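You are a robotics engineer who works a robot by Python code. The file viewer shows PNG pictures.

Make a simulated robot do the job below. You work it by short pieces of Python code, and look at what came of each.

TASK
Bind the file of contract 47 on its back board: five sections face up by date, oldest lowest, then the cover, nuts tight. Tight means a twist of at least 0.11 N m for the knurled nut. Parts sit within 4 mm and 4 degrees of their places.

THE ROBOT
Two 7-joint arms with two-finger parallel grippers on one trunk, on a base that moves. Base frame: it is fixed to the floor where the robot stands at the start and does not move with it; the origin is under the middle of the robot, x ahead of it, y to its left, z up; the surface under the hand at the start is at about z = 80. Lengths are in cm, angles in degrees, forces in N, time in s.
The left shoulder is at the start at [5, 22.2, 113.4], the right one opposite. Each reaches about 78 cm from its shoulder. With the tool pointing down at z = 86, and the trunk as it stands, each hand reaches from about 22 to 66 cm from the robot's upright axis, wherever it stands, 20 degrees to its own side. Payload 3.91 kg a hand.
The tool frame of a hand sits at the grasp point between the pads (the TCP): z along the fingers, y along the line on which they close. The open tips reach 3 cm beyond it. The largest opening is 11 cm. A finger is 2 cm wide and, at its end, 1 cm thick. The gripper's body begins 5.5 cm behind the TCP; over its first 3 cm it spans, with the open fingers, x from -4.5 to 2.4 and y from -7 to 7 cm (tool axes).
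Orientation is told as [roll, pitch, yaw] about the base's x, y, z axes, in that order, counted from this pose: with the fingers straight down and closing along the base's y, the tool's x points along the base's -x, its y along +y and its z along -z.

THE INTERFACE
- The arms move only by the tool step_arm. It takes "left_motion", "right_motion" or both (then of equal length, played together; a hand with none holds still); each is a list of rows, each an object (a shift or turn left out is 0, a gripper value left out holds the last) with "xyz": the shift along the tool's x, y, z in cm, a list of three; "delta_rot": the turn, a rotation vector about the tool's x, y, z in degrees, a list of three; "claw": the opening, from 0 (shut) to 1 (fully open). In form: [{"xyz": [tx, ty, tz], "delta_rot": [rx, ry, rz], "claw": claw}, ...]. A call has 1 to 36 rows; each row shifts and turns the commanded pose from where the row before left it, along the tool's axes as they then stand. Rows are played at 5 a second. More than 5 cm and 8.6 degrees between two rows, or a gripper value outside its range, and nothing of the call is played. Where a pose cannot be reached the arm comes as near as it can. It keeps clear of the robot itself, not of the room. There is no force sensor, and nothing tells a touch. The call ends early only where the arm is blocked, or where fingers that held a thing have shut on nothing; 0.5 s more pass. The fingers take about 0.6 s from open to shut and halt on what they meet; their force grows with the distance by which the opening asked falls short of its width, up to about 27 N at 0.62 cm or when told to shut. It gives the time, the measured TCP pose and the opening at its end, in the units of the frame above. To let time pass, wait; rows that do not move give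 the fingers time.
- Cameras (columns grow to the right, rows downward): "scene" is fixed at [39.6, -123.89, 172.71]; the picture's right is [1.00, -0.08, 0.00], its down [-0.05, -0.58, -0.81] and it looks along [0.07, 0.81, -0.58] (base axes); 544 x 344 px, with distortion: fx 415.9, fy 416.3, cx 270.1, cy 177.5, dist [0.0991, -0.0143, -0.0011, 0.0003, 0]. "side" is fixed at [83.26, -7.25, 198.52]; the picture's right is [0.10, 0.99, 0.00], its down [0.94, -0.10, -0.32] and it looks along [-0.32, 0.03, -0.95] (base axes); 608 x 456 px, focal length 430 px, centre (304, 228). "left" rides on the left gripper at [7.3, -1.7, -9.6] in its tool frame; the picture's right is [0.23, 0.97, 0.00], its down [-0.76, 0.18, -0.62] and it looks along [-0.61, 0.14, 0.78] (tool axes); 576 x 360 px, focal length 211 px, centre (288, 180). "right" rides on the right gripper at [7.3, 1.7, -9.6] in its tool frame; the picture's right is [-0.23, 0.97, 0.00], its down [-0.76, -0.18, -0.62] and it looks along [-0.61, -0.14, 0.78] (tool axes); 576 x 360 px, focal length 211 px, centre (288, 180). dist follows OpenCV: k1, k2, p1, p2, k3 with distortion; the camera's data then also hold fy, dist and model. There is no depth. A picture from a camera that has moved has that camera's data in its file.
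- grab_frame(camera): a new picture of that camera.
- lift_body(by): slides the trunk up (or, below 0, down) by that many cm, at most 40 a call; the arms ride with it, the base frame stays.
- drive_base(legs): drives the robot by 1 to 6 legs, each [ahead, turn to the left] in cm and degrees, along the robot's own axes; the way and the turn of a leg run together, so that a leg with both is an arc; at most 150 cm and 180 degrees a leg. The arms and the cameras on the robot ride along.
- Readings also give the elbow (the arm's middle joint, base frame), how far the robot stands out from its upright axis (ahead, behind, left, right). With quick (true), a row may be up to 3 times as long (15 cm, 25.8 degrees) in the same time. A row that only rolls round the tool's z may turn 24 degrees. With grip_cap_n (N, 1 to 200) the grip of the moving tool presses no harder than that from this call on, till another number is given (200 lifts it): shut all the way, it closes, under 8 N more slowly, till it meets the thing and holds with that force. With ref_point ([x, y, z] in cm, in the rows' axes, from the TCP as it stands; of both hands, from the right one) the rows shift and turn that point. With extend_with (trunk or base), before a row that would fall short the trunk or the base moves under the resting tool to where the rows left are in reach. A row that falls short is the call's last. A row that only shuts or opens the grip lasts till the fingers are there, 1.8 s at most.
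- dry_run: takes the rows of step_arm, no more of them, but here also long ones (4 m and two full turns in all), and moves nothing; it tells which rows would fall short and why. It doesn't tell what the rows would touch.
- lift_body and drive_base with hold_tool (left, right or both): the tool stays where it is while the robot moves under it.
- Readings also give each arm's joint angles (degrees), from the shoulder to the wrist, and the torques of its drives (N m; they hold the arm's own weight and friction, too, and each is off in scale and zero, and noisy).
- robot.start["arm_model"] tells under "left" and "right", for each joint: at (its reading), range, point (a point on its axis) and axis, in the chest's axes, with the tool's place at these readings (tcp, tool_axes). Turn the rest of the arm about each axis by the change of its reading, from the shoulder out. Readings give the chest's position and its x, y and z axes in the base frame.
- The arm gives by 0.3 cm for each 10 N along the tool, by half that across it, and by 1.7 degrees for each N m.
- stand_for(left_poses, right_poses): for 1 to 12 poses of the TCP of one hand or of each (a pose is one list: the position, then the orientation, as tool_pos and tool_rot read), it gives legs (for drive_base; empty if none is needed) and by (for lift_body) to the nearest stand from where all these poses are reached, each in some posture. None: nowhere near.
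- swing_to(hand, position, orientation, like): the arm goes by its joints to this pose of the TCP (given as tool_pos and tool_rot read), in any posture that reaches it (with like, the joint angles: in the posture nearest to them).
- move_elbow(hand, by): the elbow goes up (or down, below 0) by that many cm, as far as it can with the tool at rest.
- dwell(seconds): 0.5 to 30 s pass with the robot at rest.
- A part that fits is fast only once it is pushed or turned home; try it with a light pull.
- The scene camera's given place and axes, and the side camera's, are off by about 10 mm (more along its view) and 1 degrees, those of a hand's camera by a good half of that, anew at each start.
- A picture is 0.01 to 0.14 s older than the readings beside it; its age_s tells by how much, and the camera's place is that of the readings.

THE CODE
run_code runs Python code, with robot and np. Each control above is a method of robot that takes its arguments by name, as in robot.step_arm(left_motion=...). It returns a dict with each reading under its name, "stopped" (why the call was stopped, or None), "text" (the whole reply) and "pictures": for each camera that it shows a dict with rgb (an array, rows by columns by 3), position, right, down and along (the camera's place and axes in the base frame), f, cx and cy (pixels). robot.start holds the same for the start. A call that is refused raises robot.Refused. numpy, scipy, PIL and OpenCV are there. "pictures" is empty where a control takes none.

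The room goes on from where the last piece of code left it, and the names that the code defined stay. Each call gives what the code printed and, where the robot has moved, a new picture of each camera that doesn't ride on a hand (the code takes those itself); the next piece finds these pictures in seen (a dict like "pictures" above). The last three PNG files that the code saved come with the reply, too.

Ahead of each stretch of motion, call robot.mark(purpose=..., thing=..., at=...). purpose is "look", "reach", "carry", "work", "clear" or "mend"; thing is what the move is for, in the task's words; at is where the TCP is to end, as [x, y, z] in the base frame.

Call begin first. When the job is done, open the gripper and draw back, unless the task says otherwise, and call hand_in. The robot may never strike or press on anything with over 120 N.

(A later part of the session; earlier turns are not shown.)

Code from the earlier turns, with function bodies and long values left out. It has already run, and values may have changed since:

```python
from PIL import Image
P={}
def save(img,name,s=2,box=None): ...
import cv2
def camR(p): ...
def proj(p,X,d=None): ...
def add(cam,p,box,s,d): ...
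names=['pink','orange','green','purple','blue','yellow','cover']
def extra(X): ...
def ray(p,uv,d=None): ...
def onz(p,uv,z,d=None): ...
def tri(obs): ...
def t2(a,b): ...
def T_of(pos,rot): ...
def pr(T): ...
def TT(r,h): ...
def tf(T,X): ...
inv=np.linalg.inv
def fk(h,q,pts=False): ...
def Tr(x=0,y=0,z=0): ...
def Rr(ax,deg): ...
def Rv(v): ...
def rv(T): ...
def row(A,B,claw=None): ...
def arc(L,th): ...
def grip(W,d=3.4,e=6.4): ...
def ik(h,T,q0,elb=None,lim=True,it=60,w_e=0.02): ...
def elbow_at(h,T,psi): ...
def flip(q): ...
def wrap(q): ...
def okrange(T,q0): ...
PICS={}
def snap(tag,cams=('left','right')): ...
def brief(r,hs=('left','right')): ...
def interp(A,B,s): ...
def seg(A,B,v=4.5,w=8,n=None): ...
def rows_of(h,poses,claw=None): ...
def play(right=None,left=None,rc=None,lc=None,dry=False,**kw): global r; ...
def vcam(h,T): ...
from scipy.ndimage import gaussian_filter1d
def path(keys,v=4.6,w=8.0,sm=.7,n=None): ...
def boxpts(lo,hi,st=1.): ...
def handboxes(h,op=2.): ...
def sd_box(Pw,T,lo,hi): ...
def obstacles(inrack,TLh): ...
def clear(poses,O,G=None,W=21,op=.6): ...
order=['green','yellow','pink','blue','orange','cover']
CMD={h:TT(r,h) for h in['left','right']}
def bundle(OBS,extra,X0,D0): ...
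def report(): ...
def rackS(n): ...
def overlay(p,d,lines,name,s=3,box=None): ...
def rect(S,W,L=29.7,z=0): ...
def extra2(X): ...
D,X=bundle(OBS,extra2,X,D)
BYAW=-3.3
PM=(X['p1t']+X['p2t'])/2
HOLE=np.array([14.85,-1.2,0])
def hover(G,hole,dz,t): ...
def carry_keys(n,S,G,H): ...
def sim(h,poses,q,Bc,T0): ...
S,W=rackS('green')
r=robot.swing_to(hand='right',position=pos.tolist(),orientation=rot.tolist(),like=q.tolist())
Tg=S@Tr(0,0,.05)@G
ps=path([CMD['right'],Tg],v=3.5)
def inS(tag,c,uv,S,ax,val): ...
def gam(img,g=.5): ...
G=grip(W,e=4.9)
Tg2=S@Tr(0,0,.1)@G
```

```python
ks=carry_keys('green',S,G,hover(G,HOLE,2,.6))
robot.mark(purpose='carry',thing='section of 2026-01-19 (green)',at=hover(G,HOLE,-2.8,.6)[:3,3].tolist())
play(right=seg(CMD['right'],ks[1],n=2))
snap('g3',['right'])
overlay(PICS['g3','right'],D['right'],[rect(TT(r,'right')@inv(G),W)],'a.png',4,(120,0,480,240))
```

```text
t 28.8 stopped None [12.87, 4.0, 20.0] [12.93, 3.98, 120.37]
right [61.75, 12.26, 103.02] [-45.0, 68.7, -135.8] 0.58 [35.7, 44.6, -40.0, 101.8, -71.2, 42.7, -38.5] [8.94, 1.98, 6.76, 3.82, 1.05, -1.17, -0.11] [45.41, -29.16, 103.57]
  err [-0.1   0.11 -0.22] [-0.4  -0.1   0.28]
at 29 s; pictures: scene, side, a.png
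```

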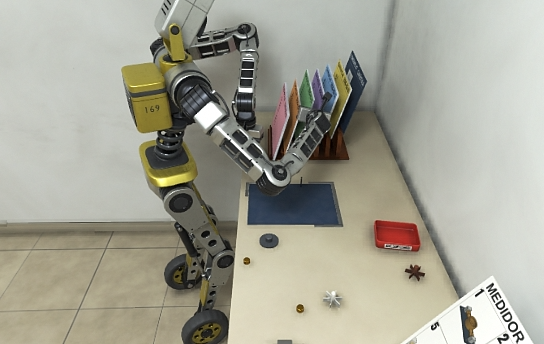

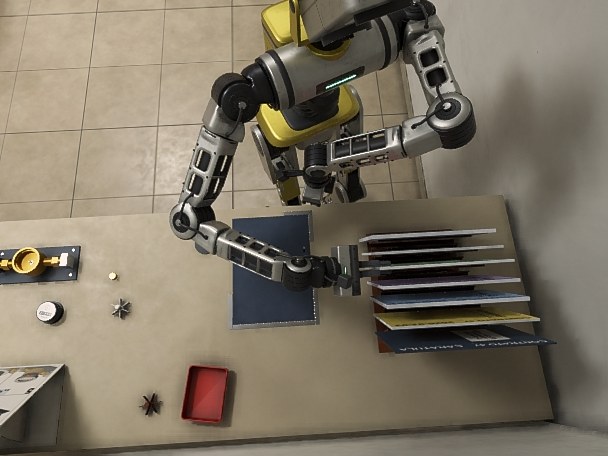

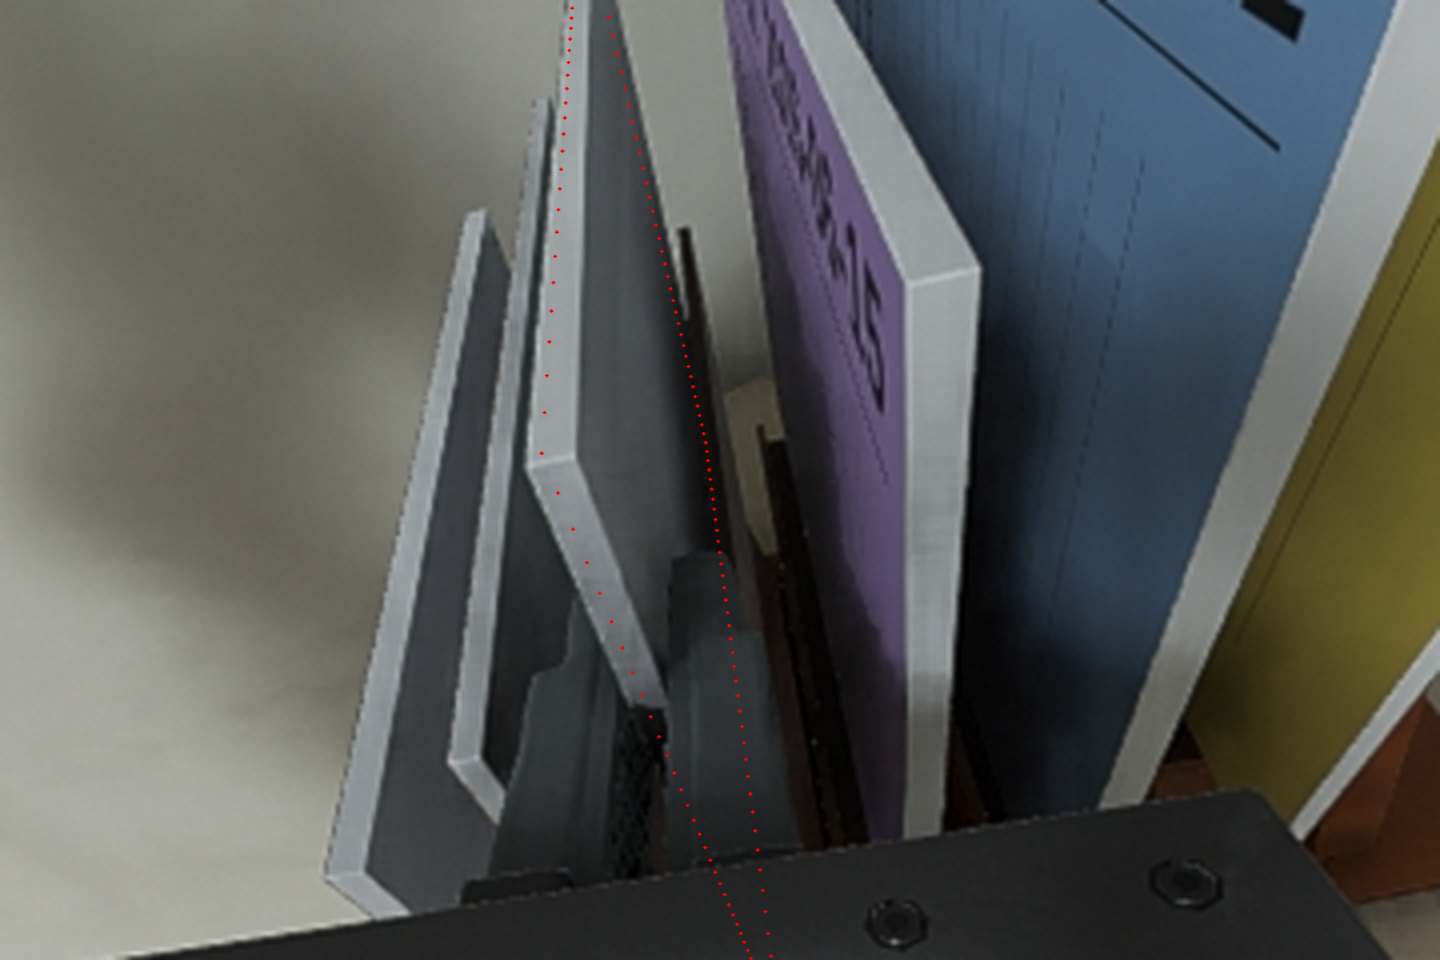

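```python
ks=carry_keys('green',S,G,hover(G,HOLE,1.5,.6));ps=path(ks[1:])
c=clear(ps,obstacles(order[1:]+['purple'],CMD['left']),G,W);t=play(right=ps+[hover(G,HOLE,-3,.55),hover(G,HOLE,-3,.55)@Tr(0,0,-5)],dry=True);print(c,t)
if t.startswith('every'):
    play(right=ps);brief(r,['left'])
    snap('g4')
    overlay(PICS['g4','right'],D['right'],[rect(TT(r,'right')@inv(G),W),X['p1t'],X['p2t']],'a.png',4,(120,0,480,240))
    overlay(PICS['g4','left'],D['left'],[rect(TT(r,'right')@inv(G),W,z=.3),X['p1t'],X['p2t']],'b.png',5,(0,0,320,160))
```

```text
{'yellow': (7.0, 15), 'pink': (5.9, 0), 'blue': (4.6, 14), 'orange': (1.6, 0), 'cover': (9.4, 16), 'purple': (2.5, 0), 'table': (1.0, 22), 'posts': (1.8, 22), 'left': (4.4, 21)} every row is in reach
t 34.3 stopped None [12.87, 4.0, 20.0] [12.93, 3.99, 120.26]
right [38.4, -17.52, 85.94] [-90.1, -0.4, 101.9] 0.58 [-63.2, -16.0, 19.7, 113.7, -20.7, 44.9, -63.7] [-4.81, -0.2, 1.16, 6.22, 0.54, 1.69, 0.01] [-0.67, -16.91, 105.8]
  err [ 0.05  0.12 -0.34] [ 0.41 -0.02  0.2 ]
t 34.3 stopped None [12.87, 4.0, 20.0] [12.93, 3.99, 120.26]
left [38.08, 1.25, 93.91] [0.2, 0.0, 70.1] 1.69 [101.9, -15.1, -111.4, 105.6, -84.7, 63.6, -12.8] [9.44, 2.06, 5.13, -1.09, -0.03, -0.01, 0.12] [39.51, 27.09, 125.38]
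at 34 s; pictures: scene, side, a.png, b.png
```

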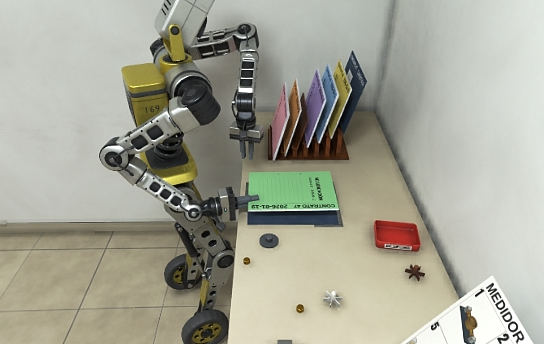

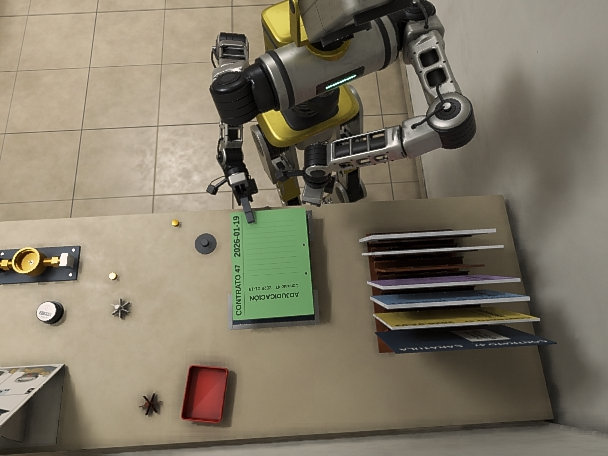

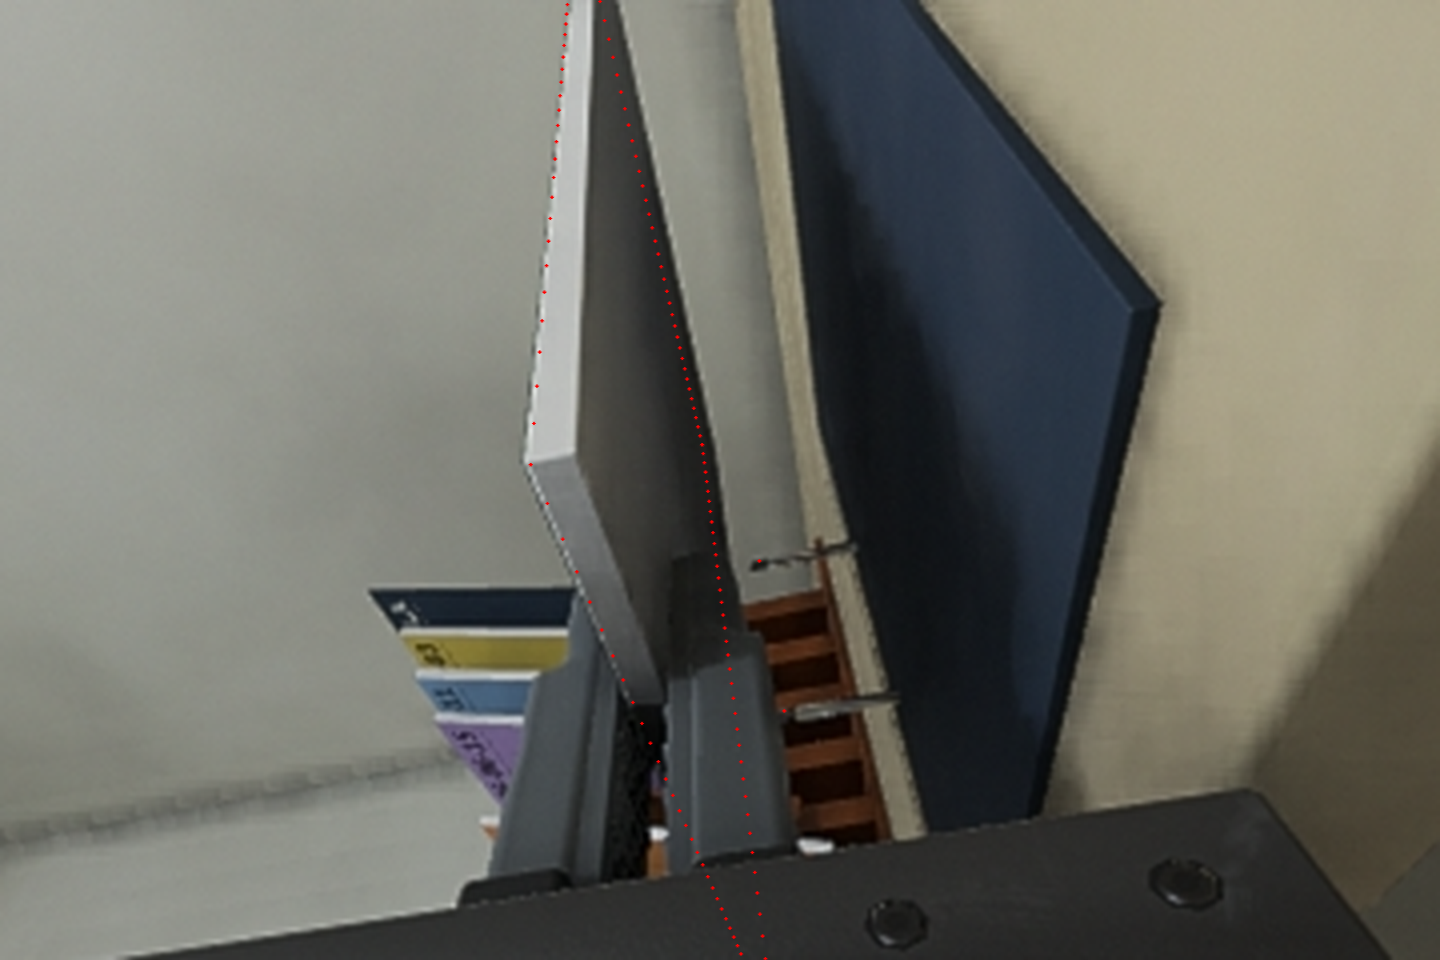

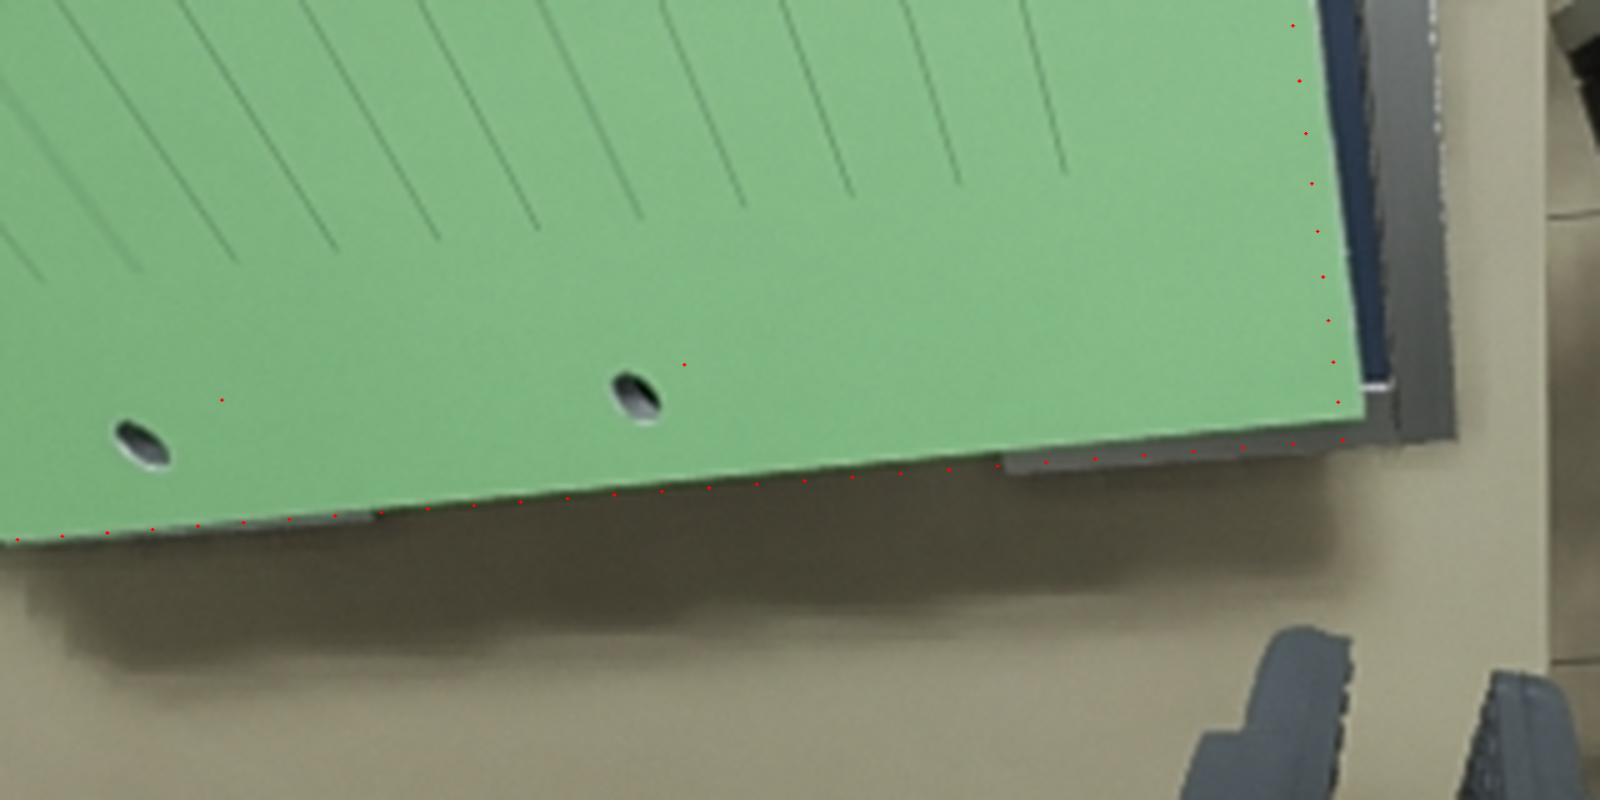

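```python
snap('g4',['side','scene'])
PL=PICS['drv','left']
def shift(a,b,box):
    f=lambda im:cv2.cvtColor(im[box[1]:box[3],box[0]:box[2]],cv2.COLOR_RGB2GRAY).astype(np.float32)
    Wm=np.eye(2,3,dtype=np.float32)
    try: return cv2.findTransformECC(f(a),f(b),Wm,cv2.MOTION_TRANSLATION,(3,100,1e-6),None,3)[1][:,2]
    except Exception: return None
for box in[(282,70,302,98),(300,20,330,60),(300,115,340,140),(25,200,45,215),(235,118,275,155)]:
    print(box,shift(PL['rgb'],PICS['g4','left']['rgb'],box))
def rectify(p,d,z,img=None,u=(-6,6),v=(-1.5,2.5),res=120):
    uu,vv=np.meshgrid(np.arange(u[0],u[1],1/res)+.5/res,np.arange(v[1],v[0],-1/res)-.5/res)
    Pw=tf(Tr(PM[0],PM[1],z)@Rr('z',BYAW),np.c_[uu.ravel(),vv.ravel(),0*uu.ravel()])
    m=(proj(p,Pw,d)-.5).astype(np.float32).reshape(uu.shape+(2,))
    im=cv2.remap(p['rgb'] if img is None else img,m[...,0],m[...,1],cv2.INTER_CUBIC)
    for s in(-4,4):
        c=(int((s-u[0])*res),int(v[1]*res));cv2.circle(im,c,int(.3*res),(255,0,0),1);cv2.circle(im,c,2,(255,0,0),-1)
    return im
Image.fromarray(np.vstack([gam(rectify(PL,D['left'],80.12)),rectify(PL,D['left'],84.13),rectify(PL,D['left'],86.1,PICS['g4','left']['rgb'])])).save('a.png')
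save(gam(PICS['g4','right']['rgb'],.6),'b.png',14,(275,90,365,195))
save(PICS['g4','left']['rgb'],'c.png',14,(15,65,145,115))
```

```text
(282, 70, 302, 98) [-0.57 -0.48]
(300, 20, 330, 60) [-0.29  0.06]
(300, 115, 340, 140) [-0.01  0.24]
(25, 200, 45, 215) [0.09 0.27]
(235, 118, 275, 155) [-0.42  0.9 ]
at 34 s; pictures: a.png, b.png, c.png
```

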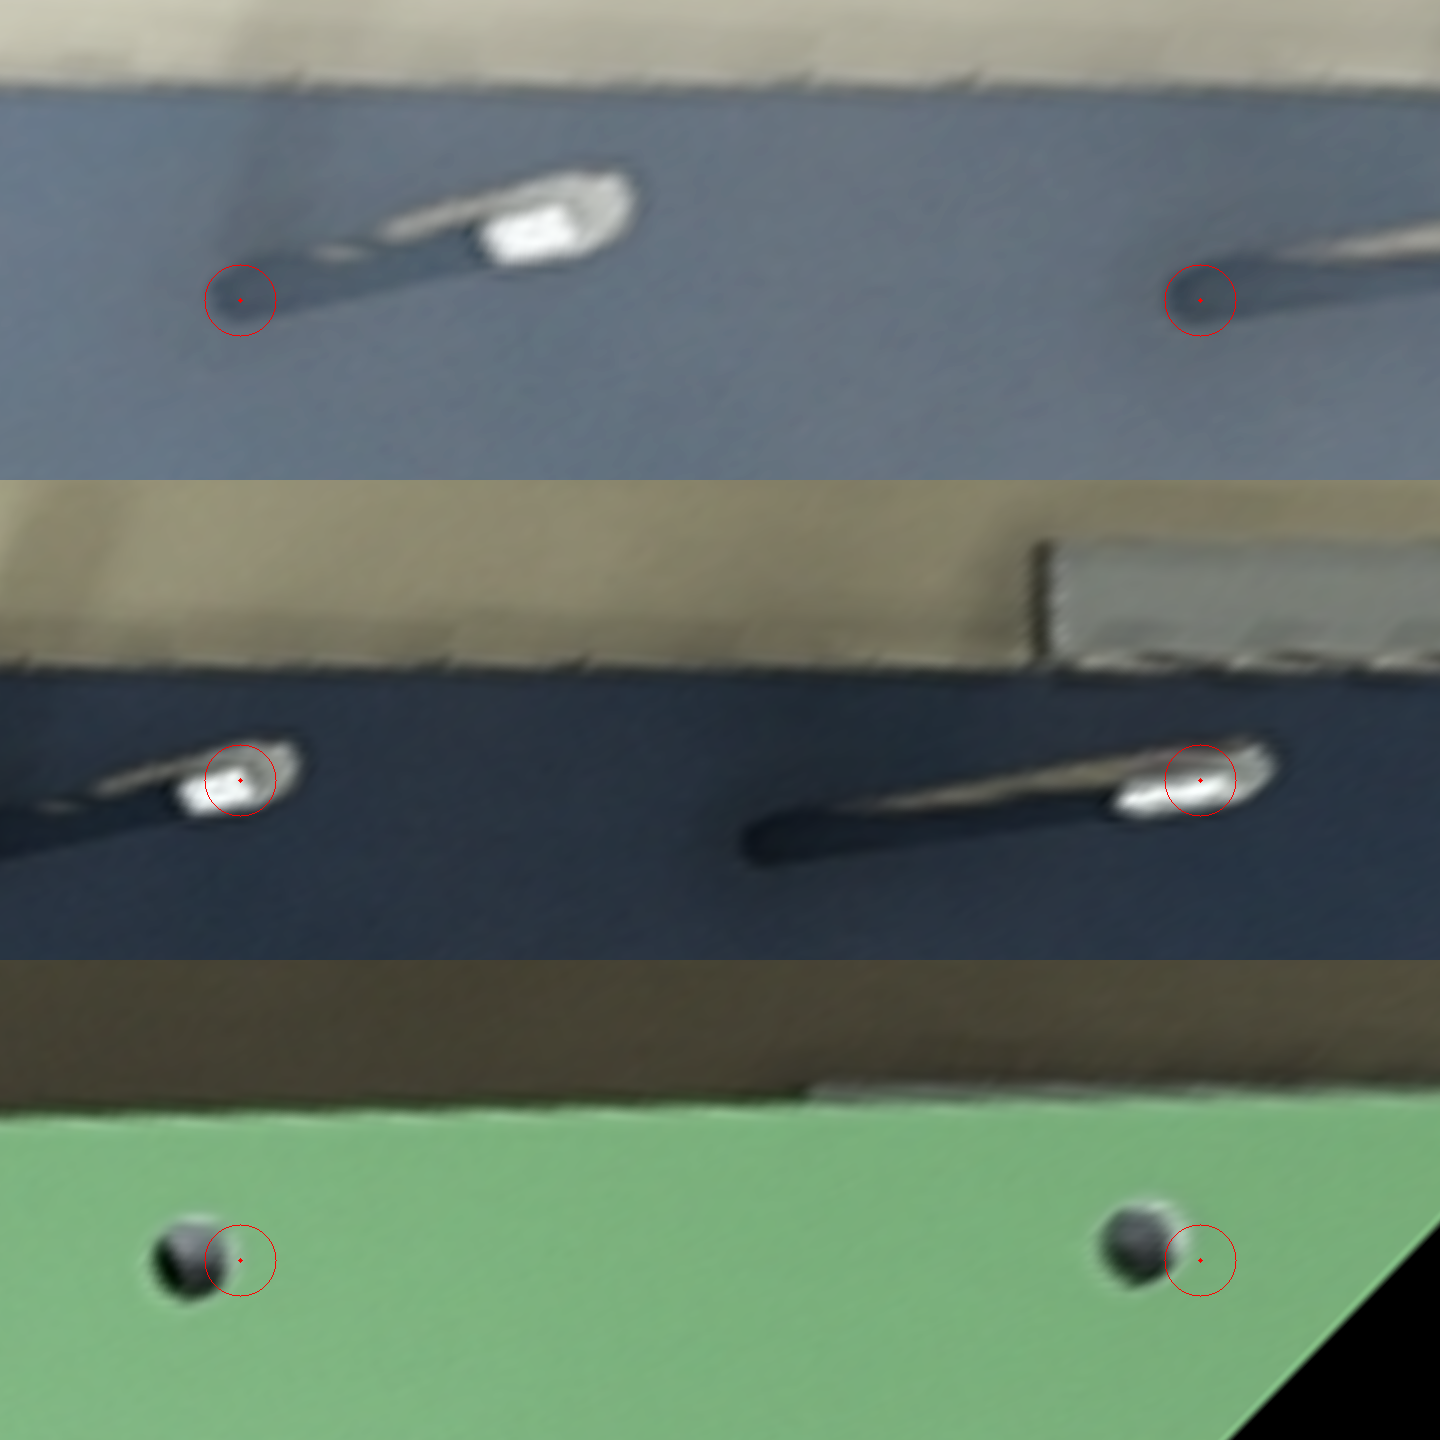

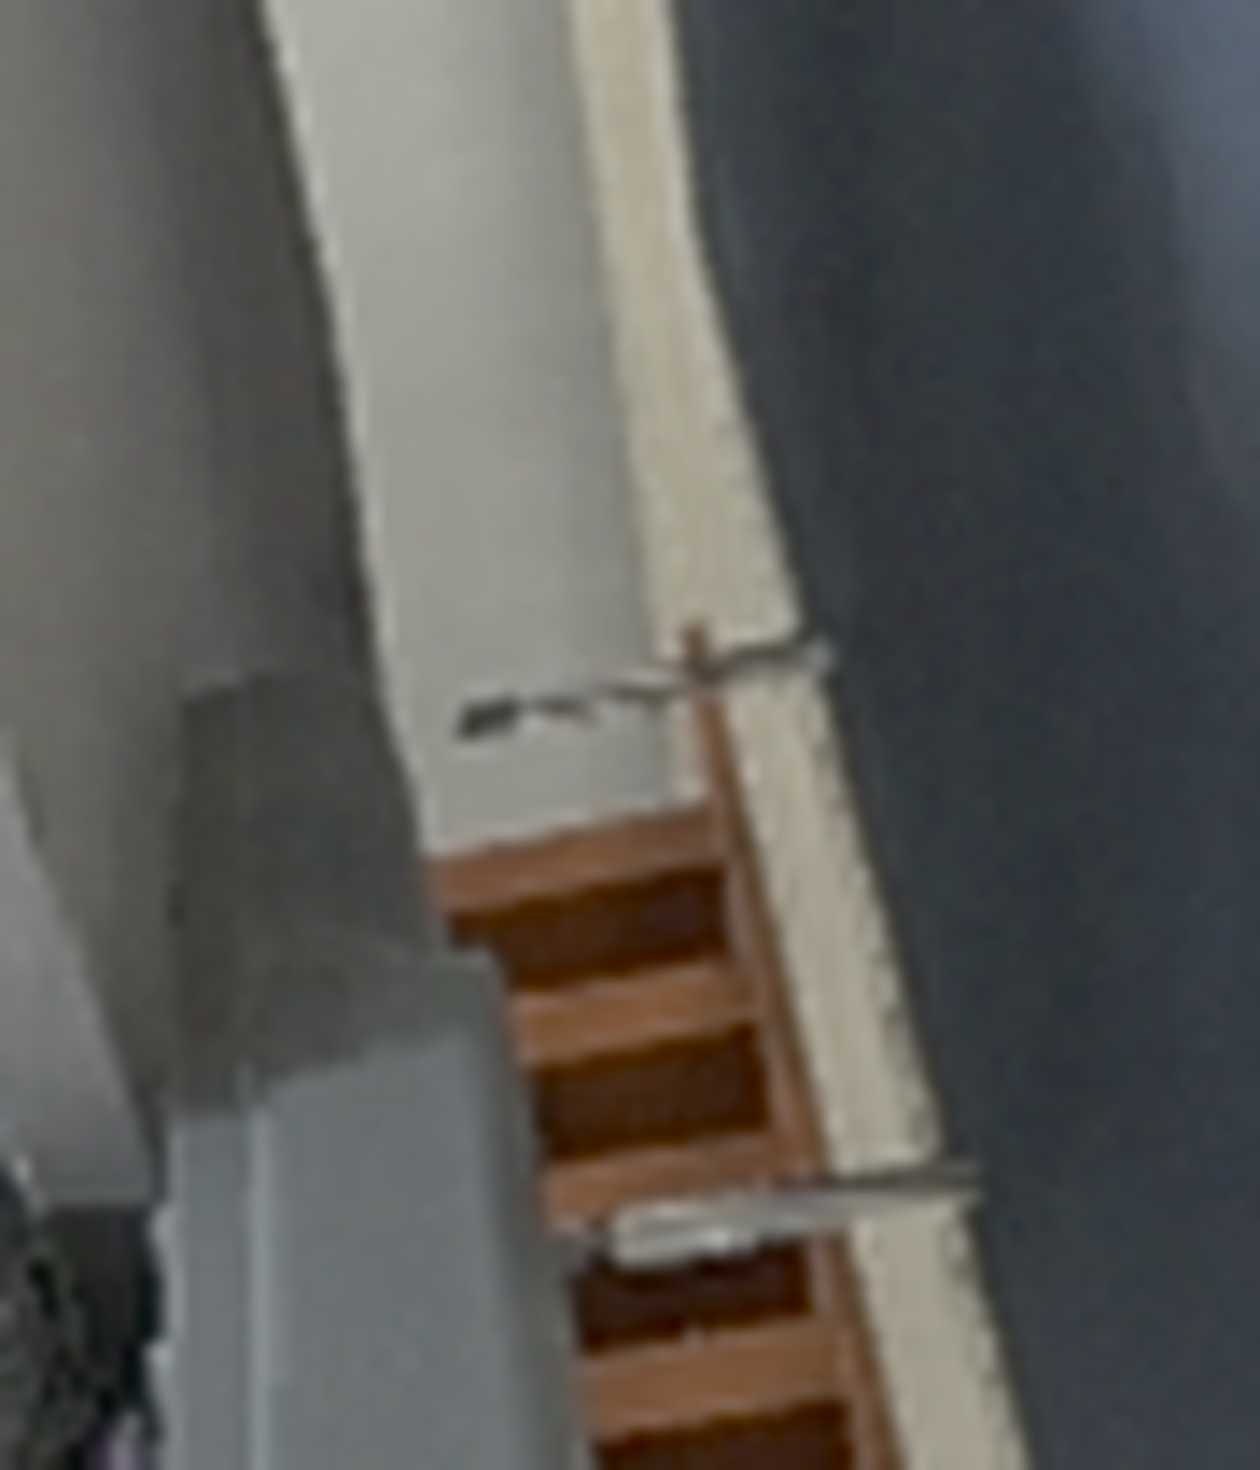

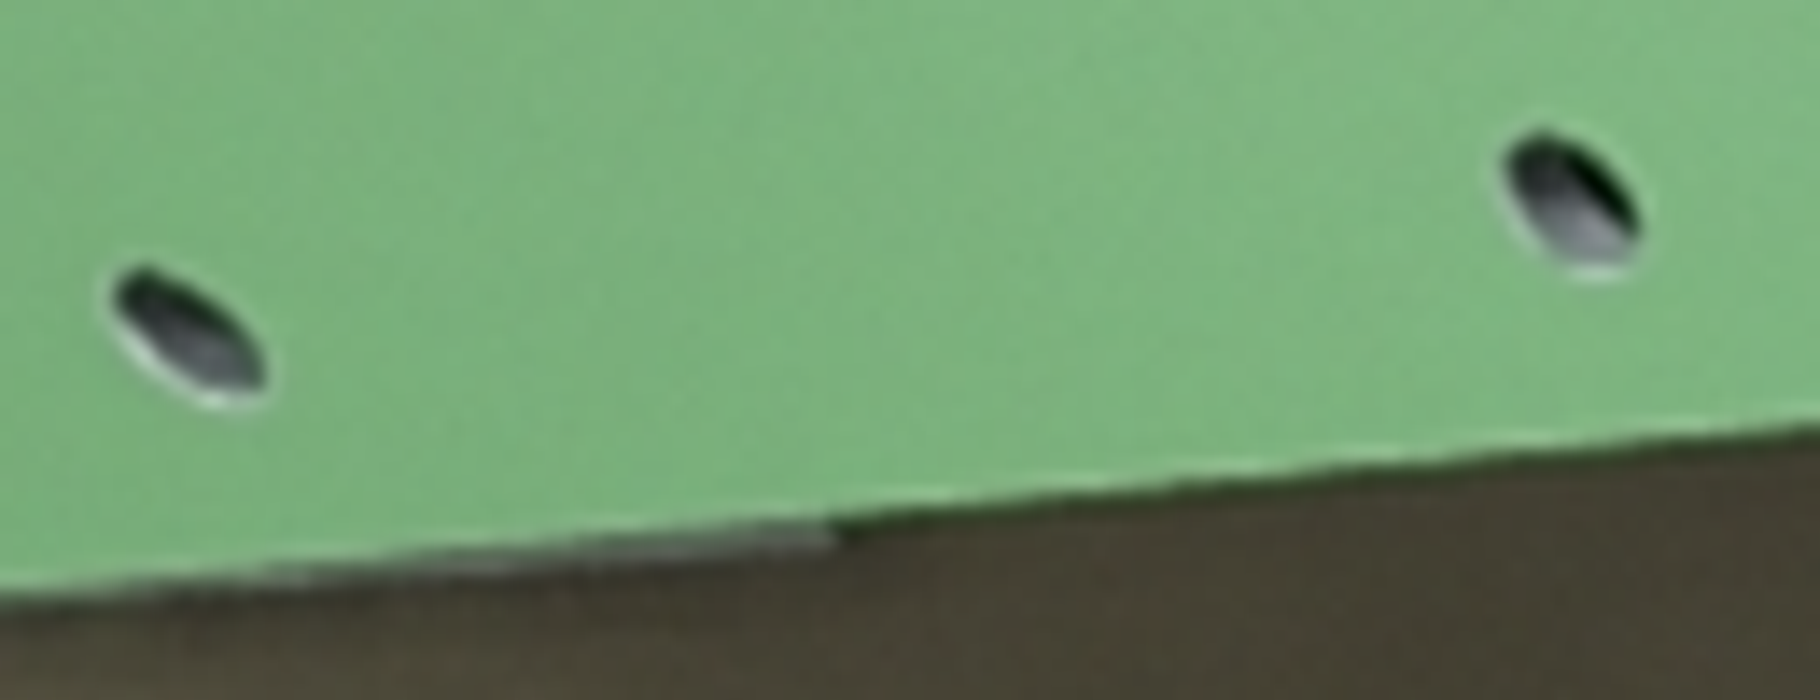

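```python
from scipy.ndimage import map_coordinates,label
def edge_pts(img,a,b,n=30,rad=5,col=None):
    a=np.array(a,float);b=np.array(b,float);t=(b-a)/np.linalg.norm(b-a);nn=np.array([-t[1],t[0]]);out=[]
    s=np.arange(-rad,rad+.01,.1);I=img.astype(float)
    for c in np.linspace(a,b,n):
        pr_=np.zeros((len(s),3))
        for o in(-1,0,1):
            xy=c+o*t+s[:,None]*nn-.5
            pr_+=np.stack([map_coordinates(I[...,k],[xy[:,1],xy[:,0]],order=1,mode='nearest') for k in range(3)],1)/3
        g=gaussian_filter1d(pr_,6,axis=0,order=1,mode='nearest')
        g=np.linalg.norm(g,axis=1) if col is None else g@np.array(col,float)
        out.append(c+s[np.argmax(g)]*nn)
    return np.array(out)
BF=Tr(PM[0],PM[1],0)@Rr('z',BYAW)@Tr(.02,.03,0)
def toB(uv,z): return tf(inv(BF),onz(PL,uv,z,D['left']))
def hole_px(img,uv0,rad=10):
    x0,y0=int(uv0[0]),int(uv0[1]);w=img[y0-rad:y0+rad+1,x0-rad:x0+rad+1].astype(float)
    bg=np.median(np.r_[w[0],w[-1],w[:,0],w[:,-1]],0)
    ch=lambda c:(c-c.mean(-1,keepdims=True))
    cb=ch(bg);a=np.clip(1-ch(w)@cb/(cb@cb),0,1);a=np.clip((a-.2)/.6,0,1)
    lab,k=label(a>0);a=a*(lab==1+np.argmax([(a*(lab==i+1)).sum() for i in range(k)]))
    yy,xx=np.mgrid[-rad:rad+1,-rad:rad+1]
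    return np.array([x0+.5+(a*xx).sum()/a.sum(),y0+.5+(a*yy).sum()/a.sum()]),a.sum()
img=PICS['g4','left']['rgb']
h1,a1=hole_px(img,(127,79));h2,a2=hole_px(img,(28,89));print(h1,h2,a1,a2)
for z in[85.8,85.9,86,86.1,86.2]: print(z,toB([h1,h2],z)[:,:2].ravel())
ne=edge_pts(img,(263.5,5),(272,78));print('near edge',toB(ne[::6],86.35)[:,:2].ravel())
se=edge_pts(img,(5,108),(268,84));print('spine',toB(se[::6],86.1)[:,:2].ravel())
# static references in both pictures
def refs(im):
    return np.array([np.median(toB(edge_pts(im,(308.5,5),(309.5,110),rad=3),79.7)[:,0]),np.median(toB(edge_pts(im,(287.5,20),(290.5,84),rad=3),80.1)[:,0]),np.median(toB(edge_pts(im,(281,88.3),(288,88),8,rad=3),80.1)[:,1]),np.median(toB(edge_pts(im,(36,207.7),(50,207.3),8,rad=3),79.7)[:,1]),np.median(toB(edge_pts(im,(178,200.8),(207,199.3),12,rad=2.5),79.7)[:,1])])
print(refs(PL['rgb']),refs(img))
print('board near edge',toB(edge_pts(PL['rgb'],(271.5,5),(277,72),rad=3)[::6],80.12)[:,:2].ravel())
print('board spine',toB(edge_pts(PL['rgb'],(75,90.8),(194,82.3),rad=3)[::6],80.12)[:,:2].ravel())
for c in['side','scene']:
    overlay(PICS['g4',c],D[c],[rect(TT(r,'right')@inv(G),W,z=.1)],c+'.png',9,(220,195,330,335) if c=='side' else (235,160,355,235))
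```

```text
[127.02  79.76] [28.29 89.34] 61.60241820768137 59.57834602829162
85.8 [-4.17  0.04  3.88  0.17]
85.9 [-4.24  0.02  3.76  0.15]
86 [-4.32 -0.    3.64  0.13]
86.1 [-4.39 -0.02  3.52  0.12]
86.2 [-4.46 -0.04  3.41  0.1 ]
near edge [-15.23  -3.59 -15.21  -2.85 -15.25  -2.05 -15.26  -1.2  -15.28  -0.28]
spine [  6.62   1.37   1.92   1.28  -2.63   1.21  -7.05   1.14 -11.36   1.06]
[-18.46 -16.56   3.09  18.28  18.31] [-18.5  -16.6    3.06  18.29  18.31]
board near edge [-15.39  -3.69 -15.36  -2.77 -15.4   -1.78 -15.38  -0.72 -15.38   0.41]
board spine [ 5.89  1.75  3.22  1.75  0.61  1.82 -2.02  1.79 -4.6   1.81]
at 34 s; pictures: side.png, scene.png
```

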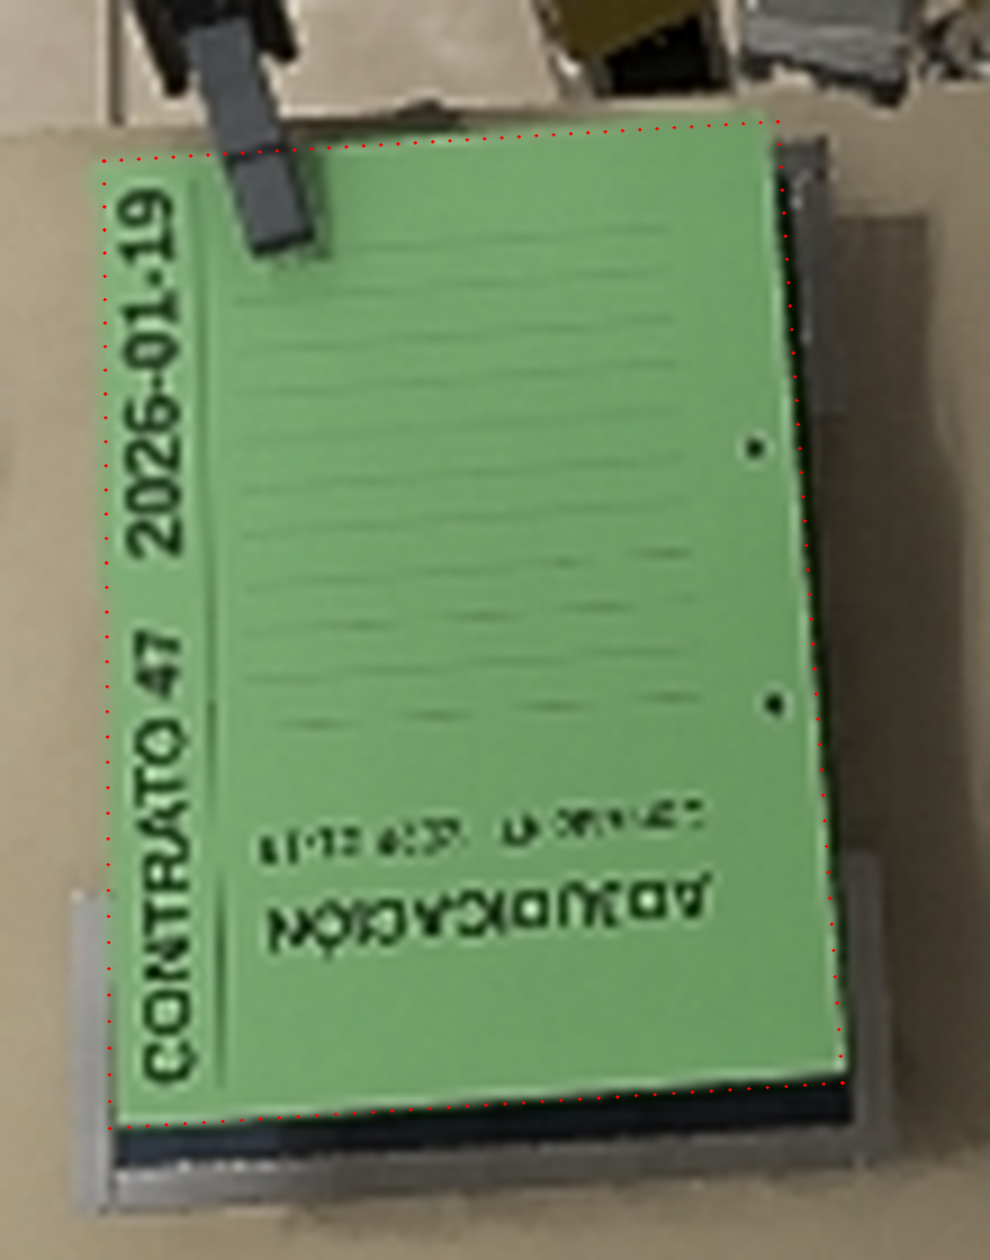

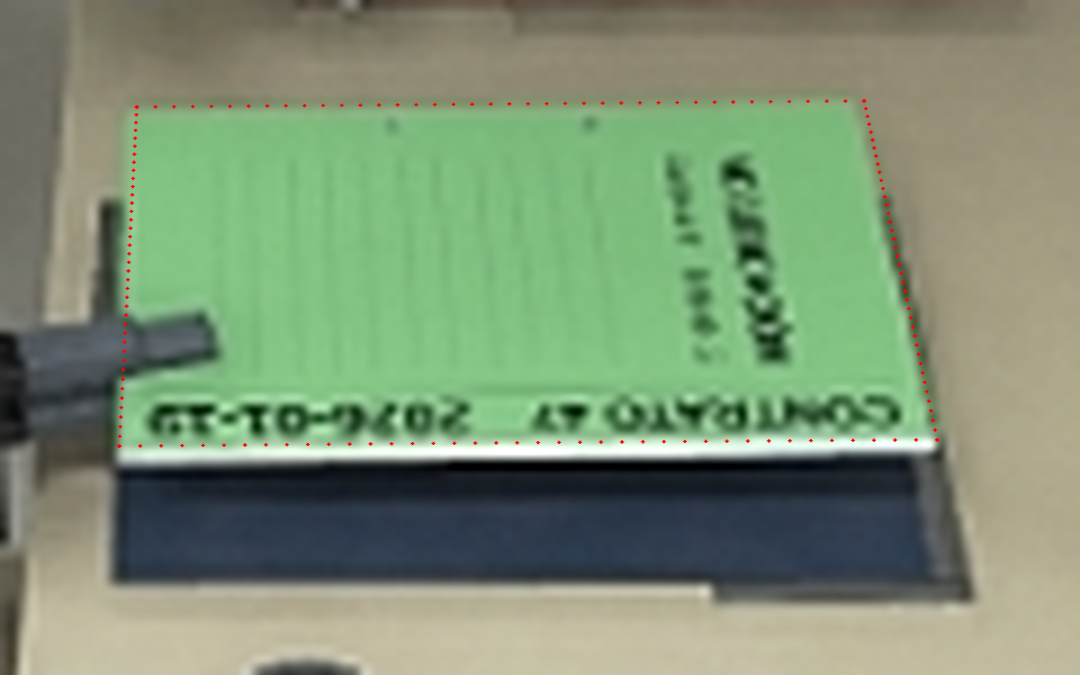

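```python
def centre_uv(c,img,z,ur,vr,z2=None):
    p=P[c];o=[]
    for a,b,k in[((ur[0],-11),(ur[0],-6),0),((ur[1],-16),(ur[1],-2),0),((-6,vr[0]),(6,vr[0]),1),((-6,vr[1]),(6,vr[1]),1)]:
        A,Bq=proj(p,tf(BF,[[*a,z],[*b,z]]),D[c]);e=edge_pts(img,A,Bq,20,2.5,z2)
        o.append(np.mean(tf(inv(BF),onz(p,e,z,D[c]))[:,k]))
    return np.array(o)
for c in['side','scene']:
    b=centre_uv(c,P[c]['rgb'],80.12,(-15.25,15.25),(-20.4,1.8));s_=centre_uv(c,PICS['g4',c]['rgb'],86.05,(-15.1,14.6),(-19.8,1.2))
    print(c,b,s_,(s_[0]+s_[1])/2-(b[0]+b[1])/2)
print(tf(inv(BF),onz(P['side'],[(303.9,244.7),(306,273.2)],86.05,D['side'])))
pc=vcam('right',np.eye(4));o,v=ray(pc,[(120+1255/4,789/4)],D['right']);print(o,[o+v[0]*(x-o[0])/v[0][0] for x in(2.4,2.0)])
pR=PICS['g4','right']
print('table edge',tf(inv(BF),onz(pR,[(120+1257/4,780/4),(120+1436/4,515/4),(120+1390/4,955/4),(120+1438/4,880/4)],79.7,D['right'])))
print('BNR',tf(inv(BF),onz(pR,[(120+1130/4,310/4)],80.12,D['right'])),tf(inv(BF),onz(pR,[(120+1161/4,301/4)],79.72,D['right'])))
print('body corner',tf(inv(BF)@TT(r,'right'),[[2.4,5.7,-5.5],[2.4,2.3,-5.5],[0,0,0]]))
save(gam(pR['rgb'],.7),'a.png',2.5)
```

```text
side [-15.29  15.26 -20.35   1.78] [-15.11  14.77 -19.56   1.29] -0.1578728888940395
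scene [-15.43  15.13 -20.81   1.73] [-15.17  14.61 -20.64   1.25] -0.13474640923227632
[[-4.37 -0.02 86.05]
 [ 3.6   0.09 86.05]]
[  7.66   2.19 -10.69] [array([ 2.4 ,  5.48, -5.9 ]), array([ 2.  ,  5.73, -5.54])]
table edge [[-18.76 -17.55  79.7 ]
 [-18.87 -20.71  79.7 ]
 [-20.53 -17.97  79.7 ]
 [-20.37 -18.89  79.7 ]]
BNR [-15.5  -20.31  80.12] [-15.22 -20.13  79.72]
body corner [[-19.   -18.53  80.21]
 [-19.   -18.55  83.61]
 [-14.32 -14.81  85.94]]
at 34 s; pictures: a.png
```

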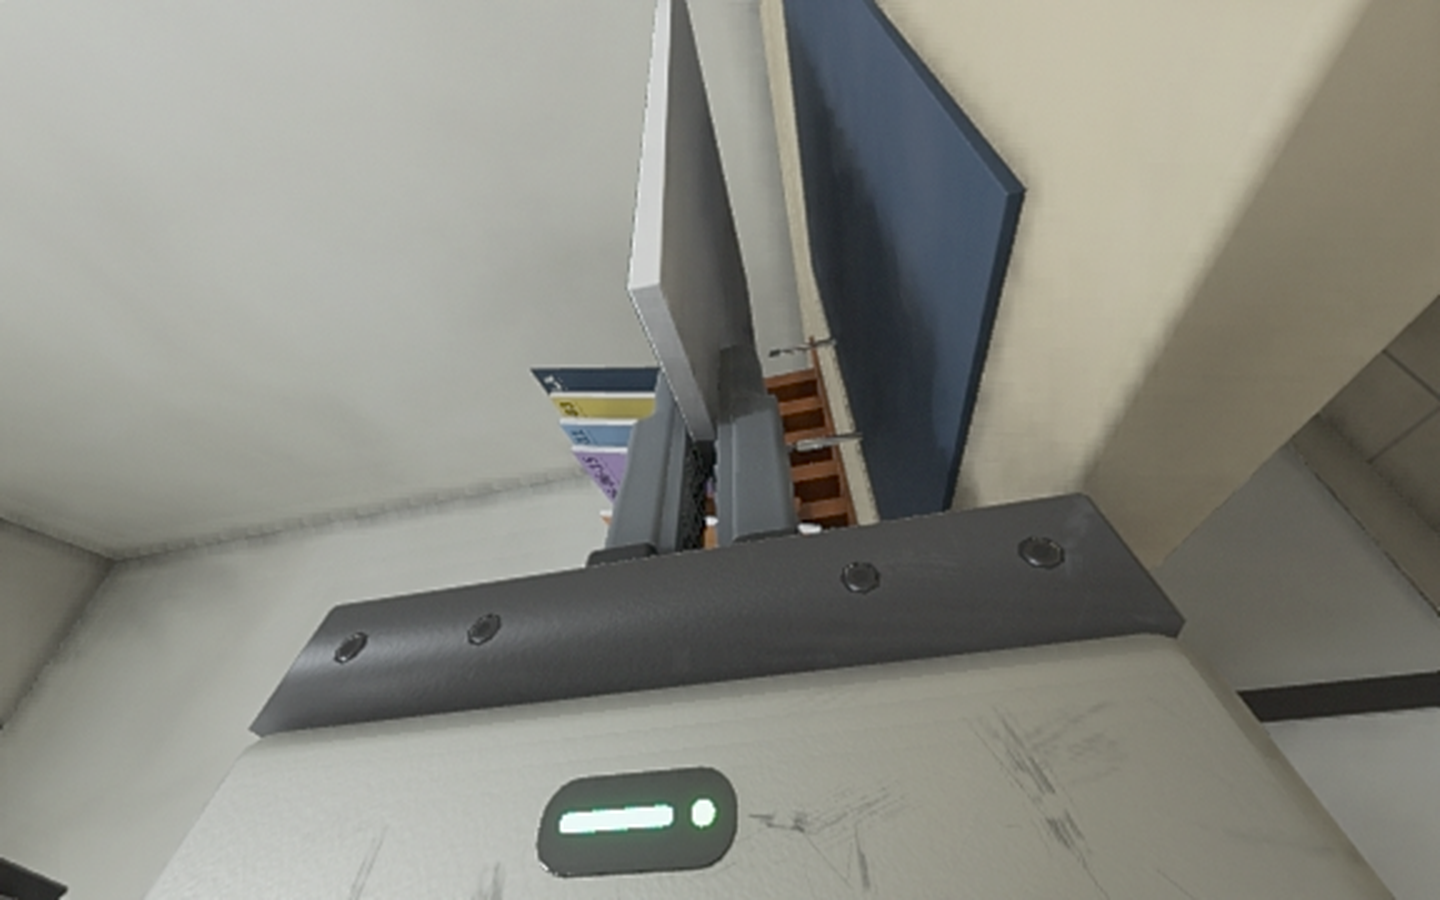

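```python
def adj(T,du=0,dv=0,dz=0,yaw=0,pitch=0,roll=0,z=85):
    C=BF@Tr(0,0,z);return C@Tr(du,dv,dz)@Rr('z',yaw)@Rr('y',pitch)@Rr('x',-roll)@inv(C)@T
def hole_near(img,z,u):
    uv=proj(PL,tf(BF,[u,0,z]),D['left']);h,a=hole_px(img,uv,13);return hole_px(img,h,10)
def measure(tag,z,cams=('left','right')):
    snap(tag,cams);img=PICS[tag,'left']['rgb']
    (h1,a1),(h2,a2)=hole_near(img,z,-4),hole_near(img,z,4);print('px',h1,h2,round(a1),round(a2))
    for zz in z+np.array([-.2,-.1,0,.1,.2]): print(round(zz,2),toB([h1,h2],zz)[:,:2].ravel()-[-4,0,4,0])
    q=lambda u,v:proj(PL,tf(BF,[u,v,z]),D['left'])
    ne=toB(edge_pts(img,q(-14.85,-3.5),q(-14.85,.5),rad=6),z);se=toB(edge_pts(img,q(-9,1.2),q(6,1.2),rad=6),z)
    print('near',np.median(ne[:,0]).round(3),'spine',np.polyfit(se[:,0],se[:,1],1)*[57.3,1],'refs',refs(img)-refs(PL['rgb']))
    views(tag)
def views(tag):
    a=Image.fromarray(PICS[tag,'left']['rgb']).crop((0,30,320,130)).resize((1600,500),Image.LANCZOS)
    b=Image.fromarray(gam(PICS[tag,'right']['rgb'],.7)).crop((220,0,480,230)).resize((780,690),Image.LANCZOS)
    im=Image.new('RGB',(1600,1190));im.paste(a,(0,0));im.paste(b,(0,500))
    c=Image.fromarray(PICS[tag,'left']['rgb']);im.paste(c.crop((15,62,97,96)).resize((820,340),Image.LANCZOS),(780,500));im.paste(c.crop((100,56,182,90)).resize((820,340),Image.LANCZOS),(780,845));im.save('a.png')
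play(right=seg(CMD['right'],adj(CMD['right'],.32,-.08,-.55,-1.1),n=2))
measure('g5',85.45)
```

```text
t 35.0 stopped None [12.87, 4.0, 20.0] [12.93, 3.85, 120.48]
right [38.4, -17.16, 85.47] [-89.9, -0.1, 100.7] 0.58 [-63.0, -15.4, 18.1, 112.8, -18.0, 44.2, -67.3] [-4.4, -0.16, 0.61, 6.13, 0.6, 1.77, 0.0] [-0.76, -16.85, 105.77]
  err [ 0.01  0.28 -0.26] [0.08 0.12 0.1 ]
px [128.1   79.59] [30.64 86.86] 59 57
85.25 [0.13 0.13 0.19 0.11]
85.35 [0.06 0.11 0.07 0.1 ]
85.45 [-0.01  0.09 -0.05  0.08]
85.55 [-0.08  0.08 -0.16  0.06]
85.65 [-0.15  0.06 -0.28  0.04]
near -14.993 spine [0.01 1.31] refs [-0.05 -0.05 -0.03 -0.01 -0.01]
at 35 s; pictures: scene, side, a.png
```

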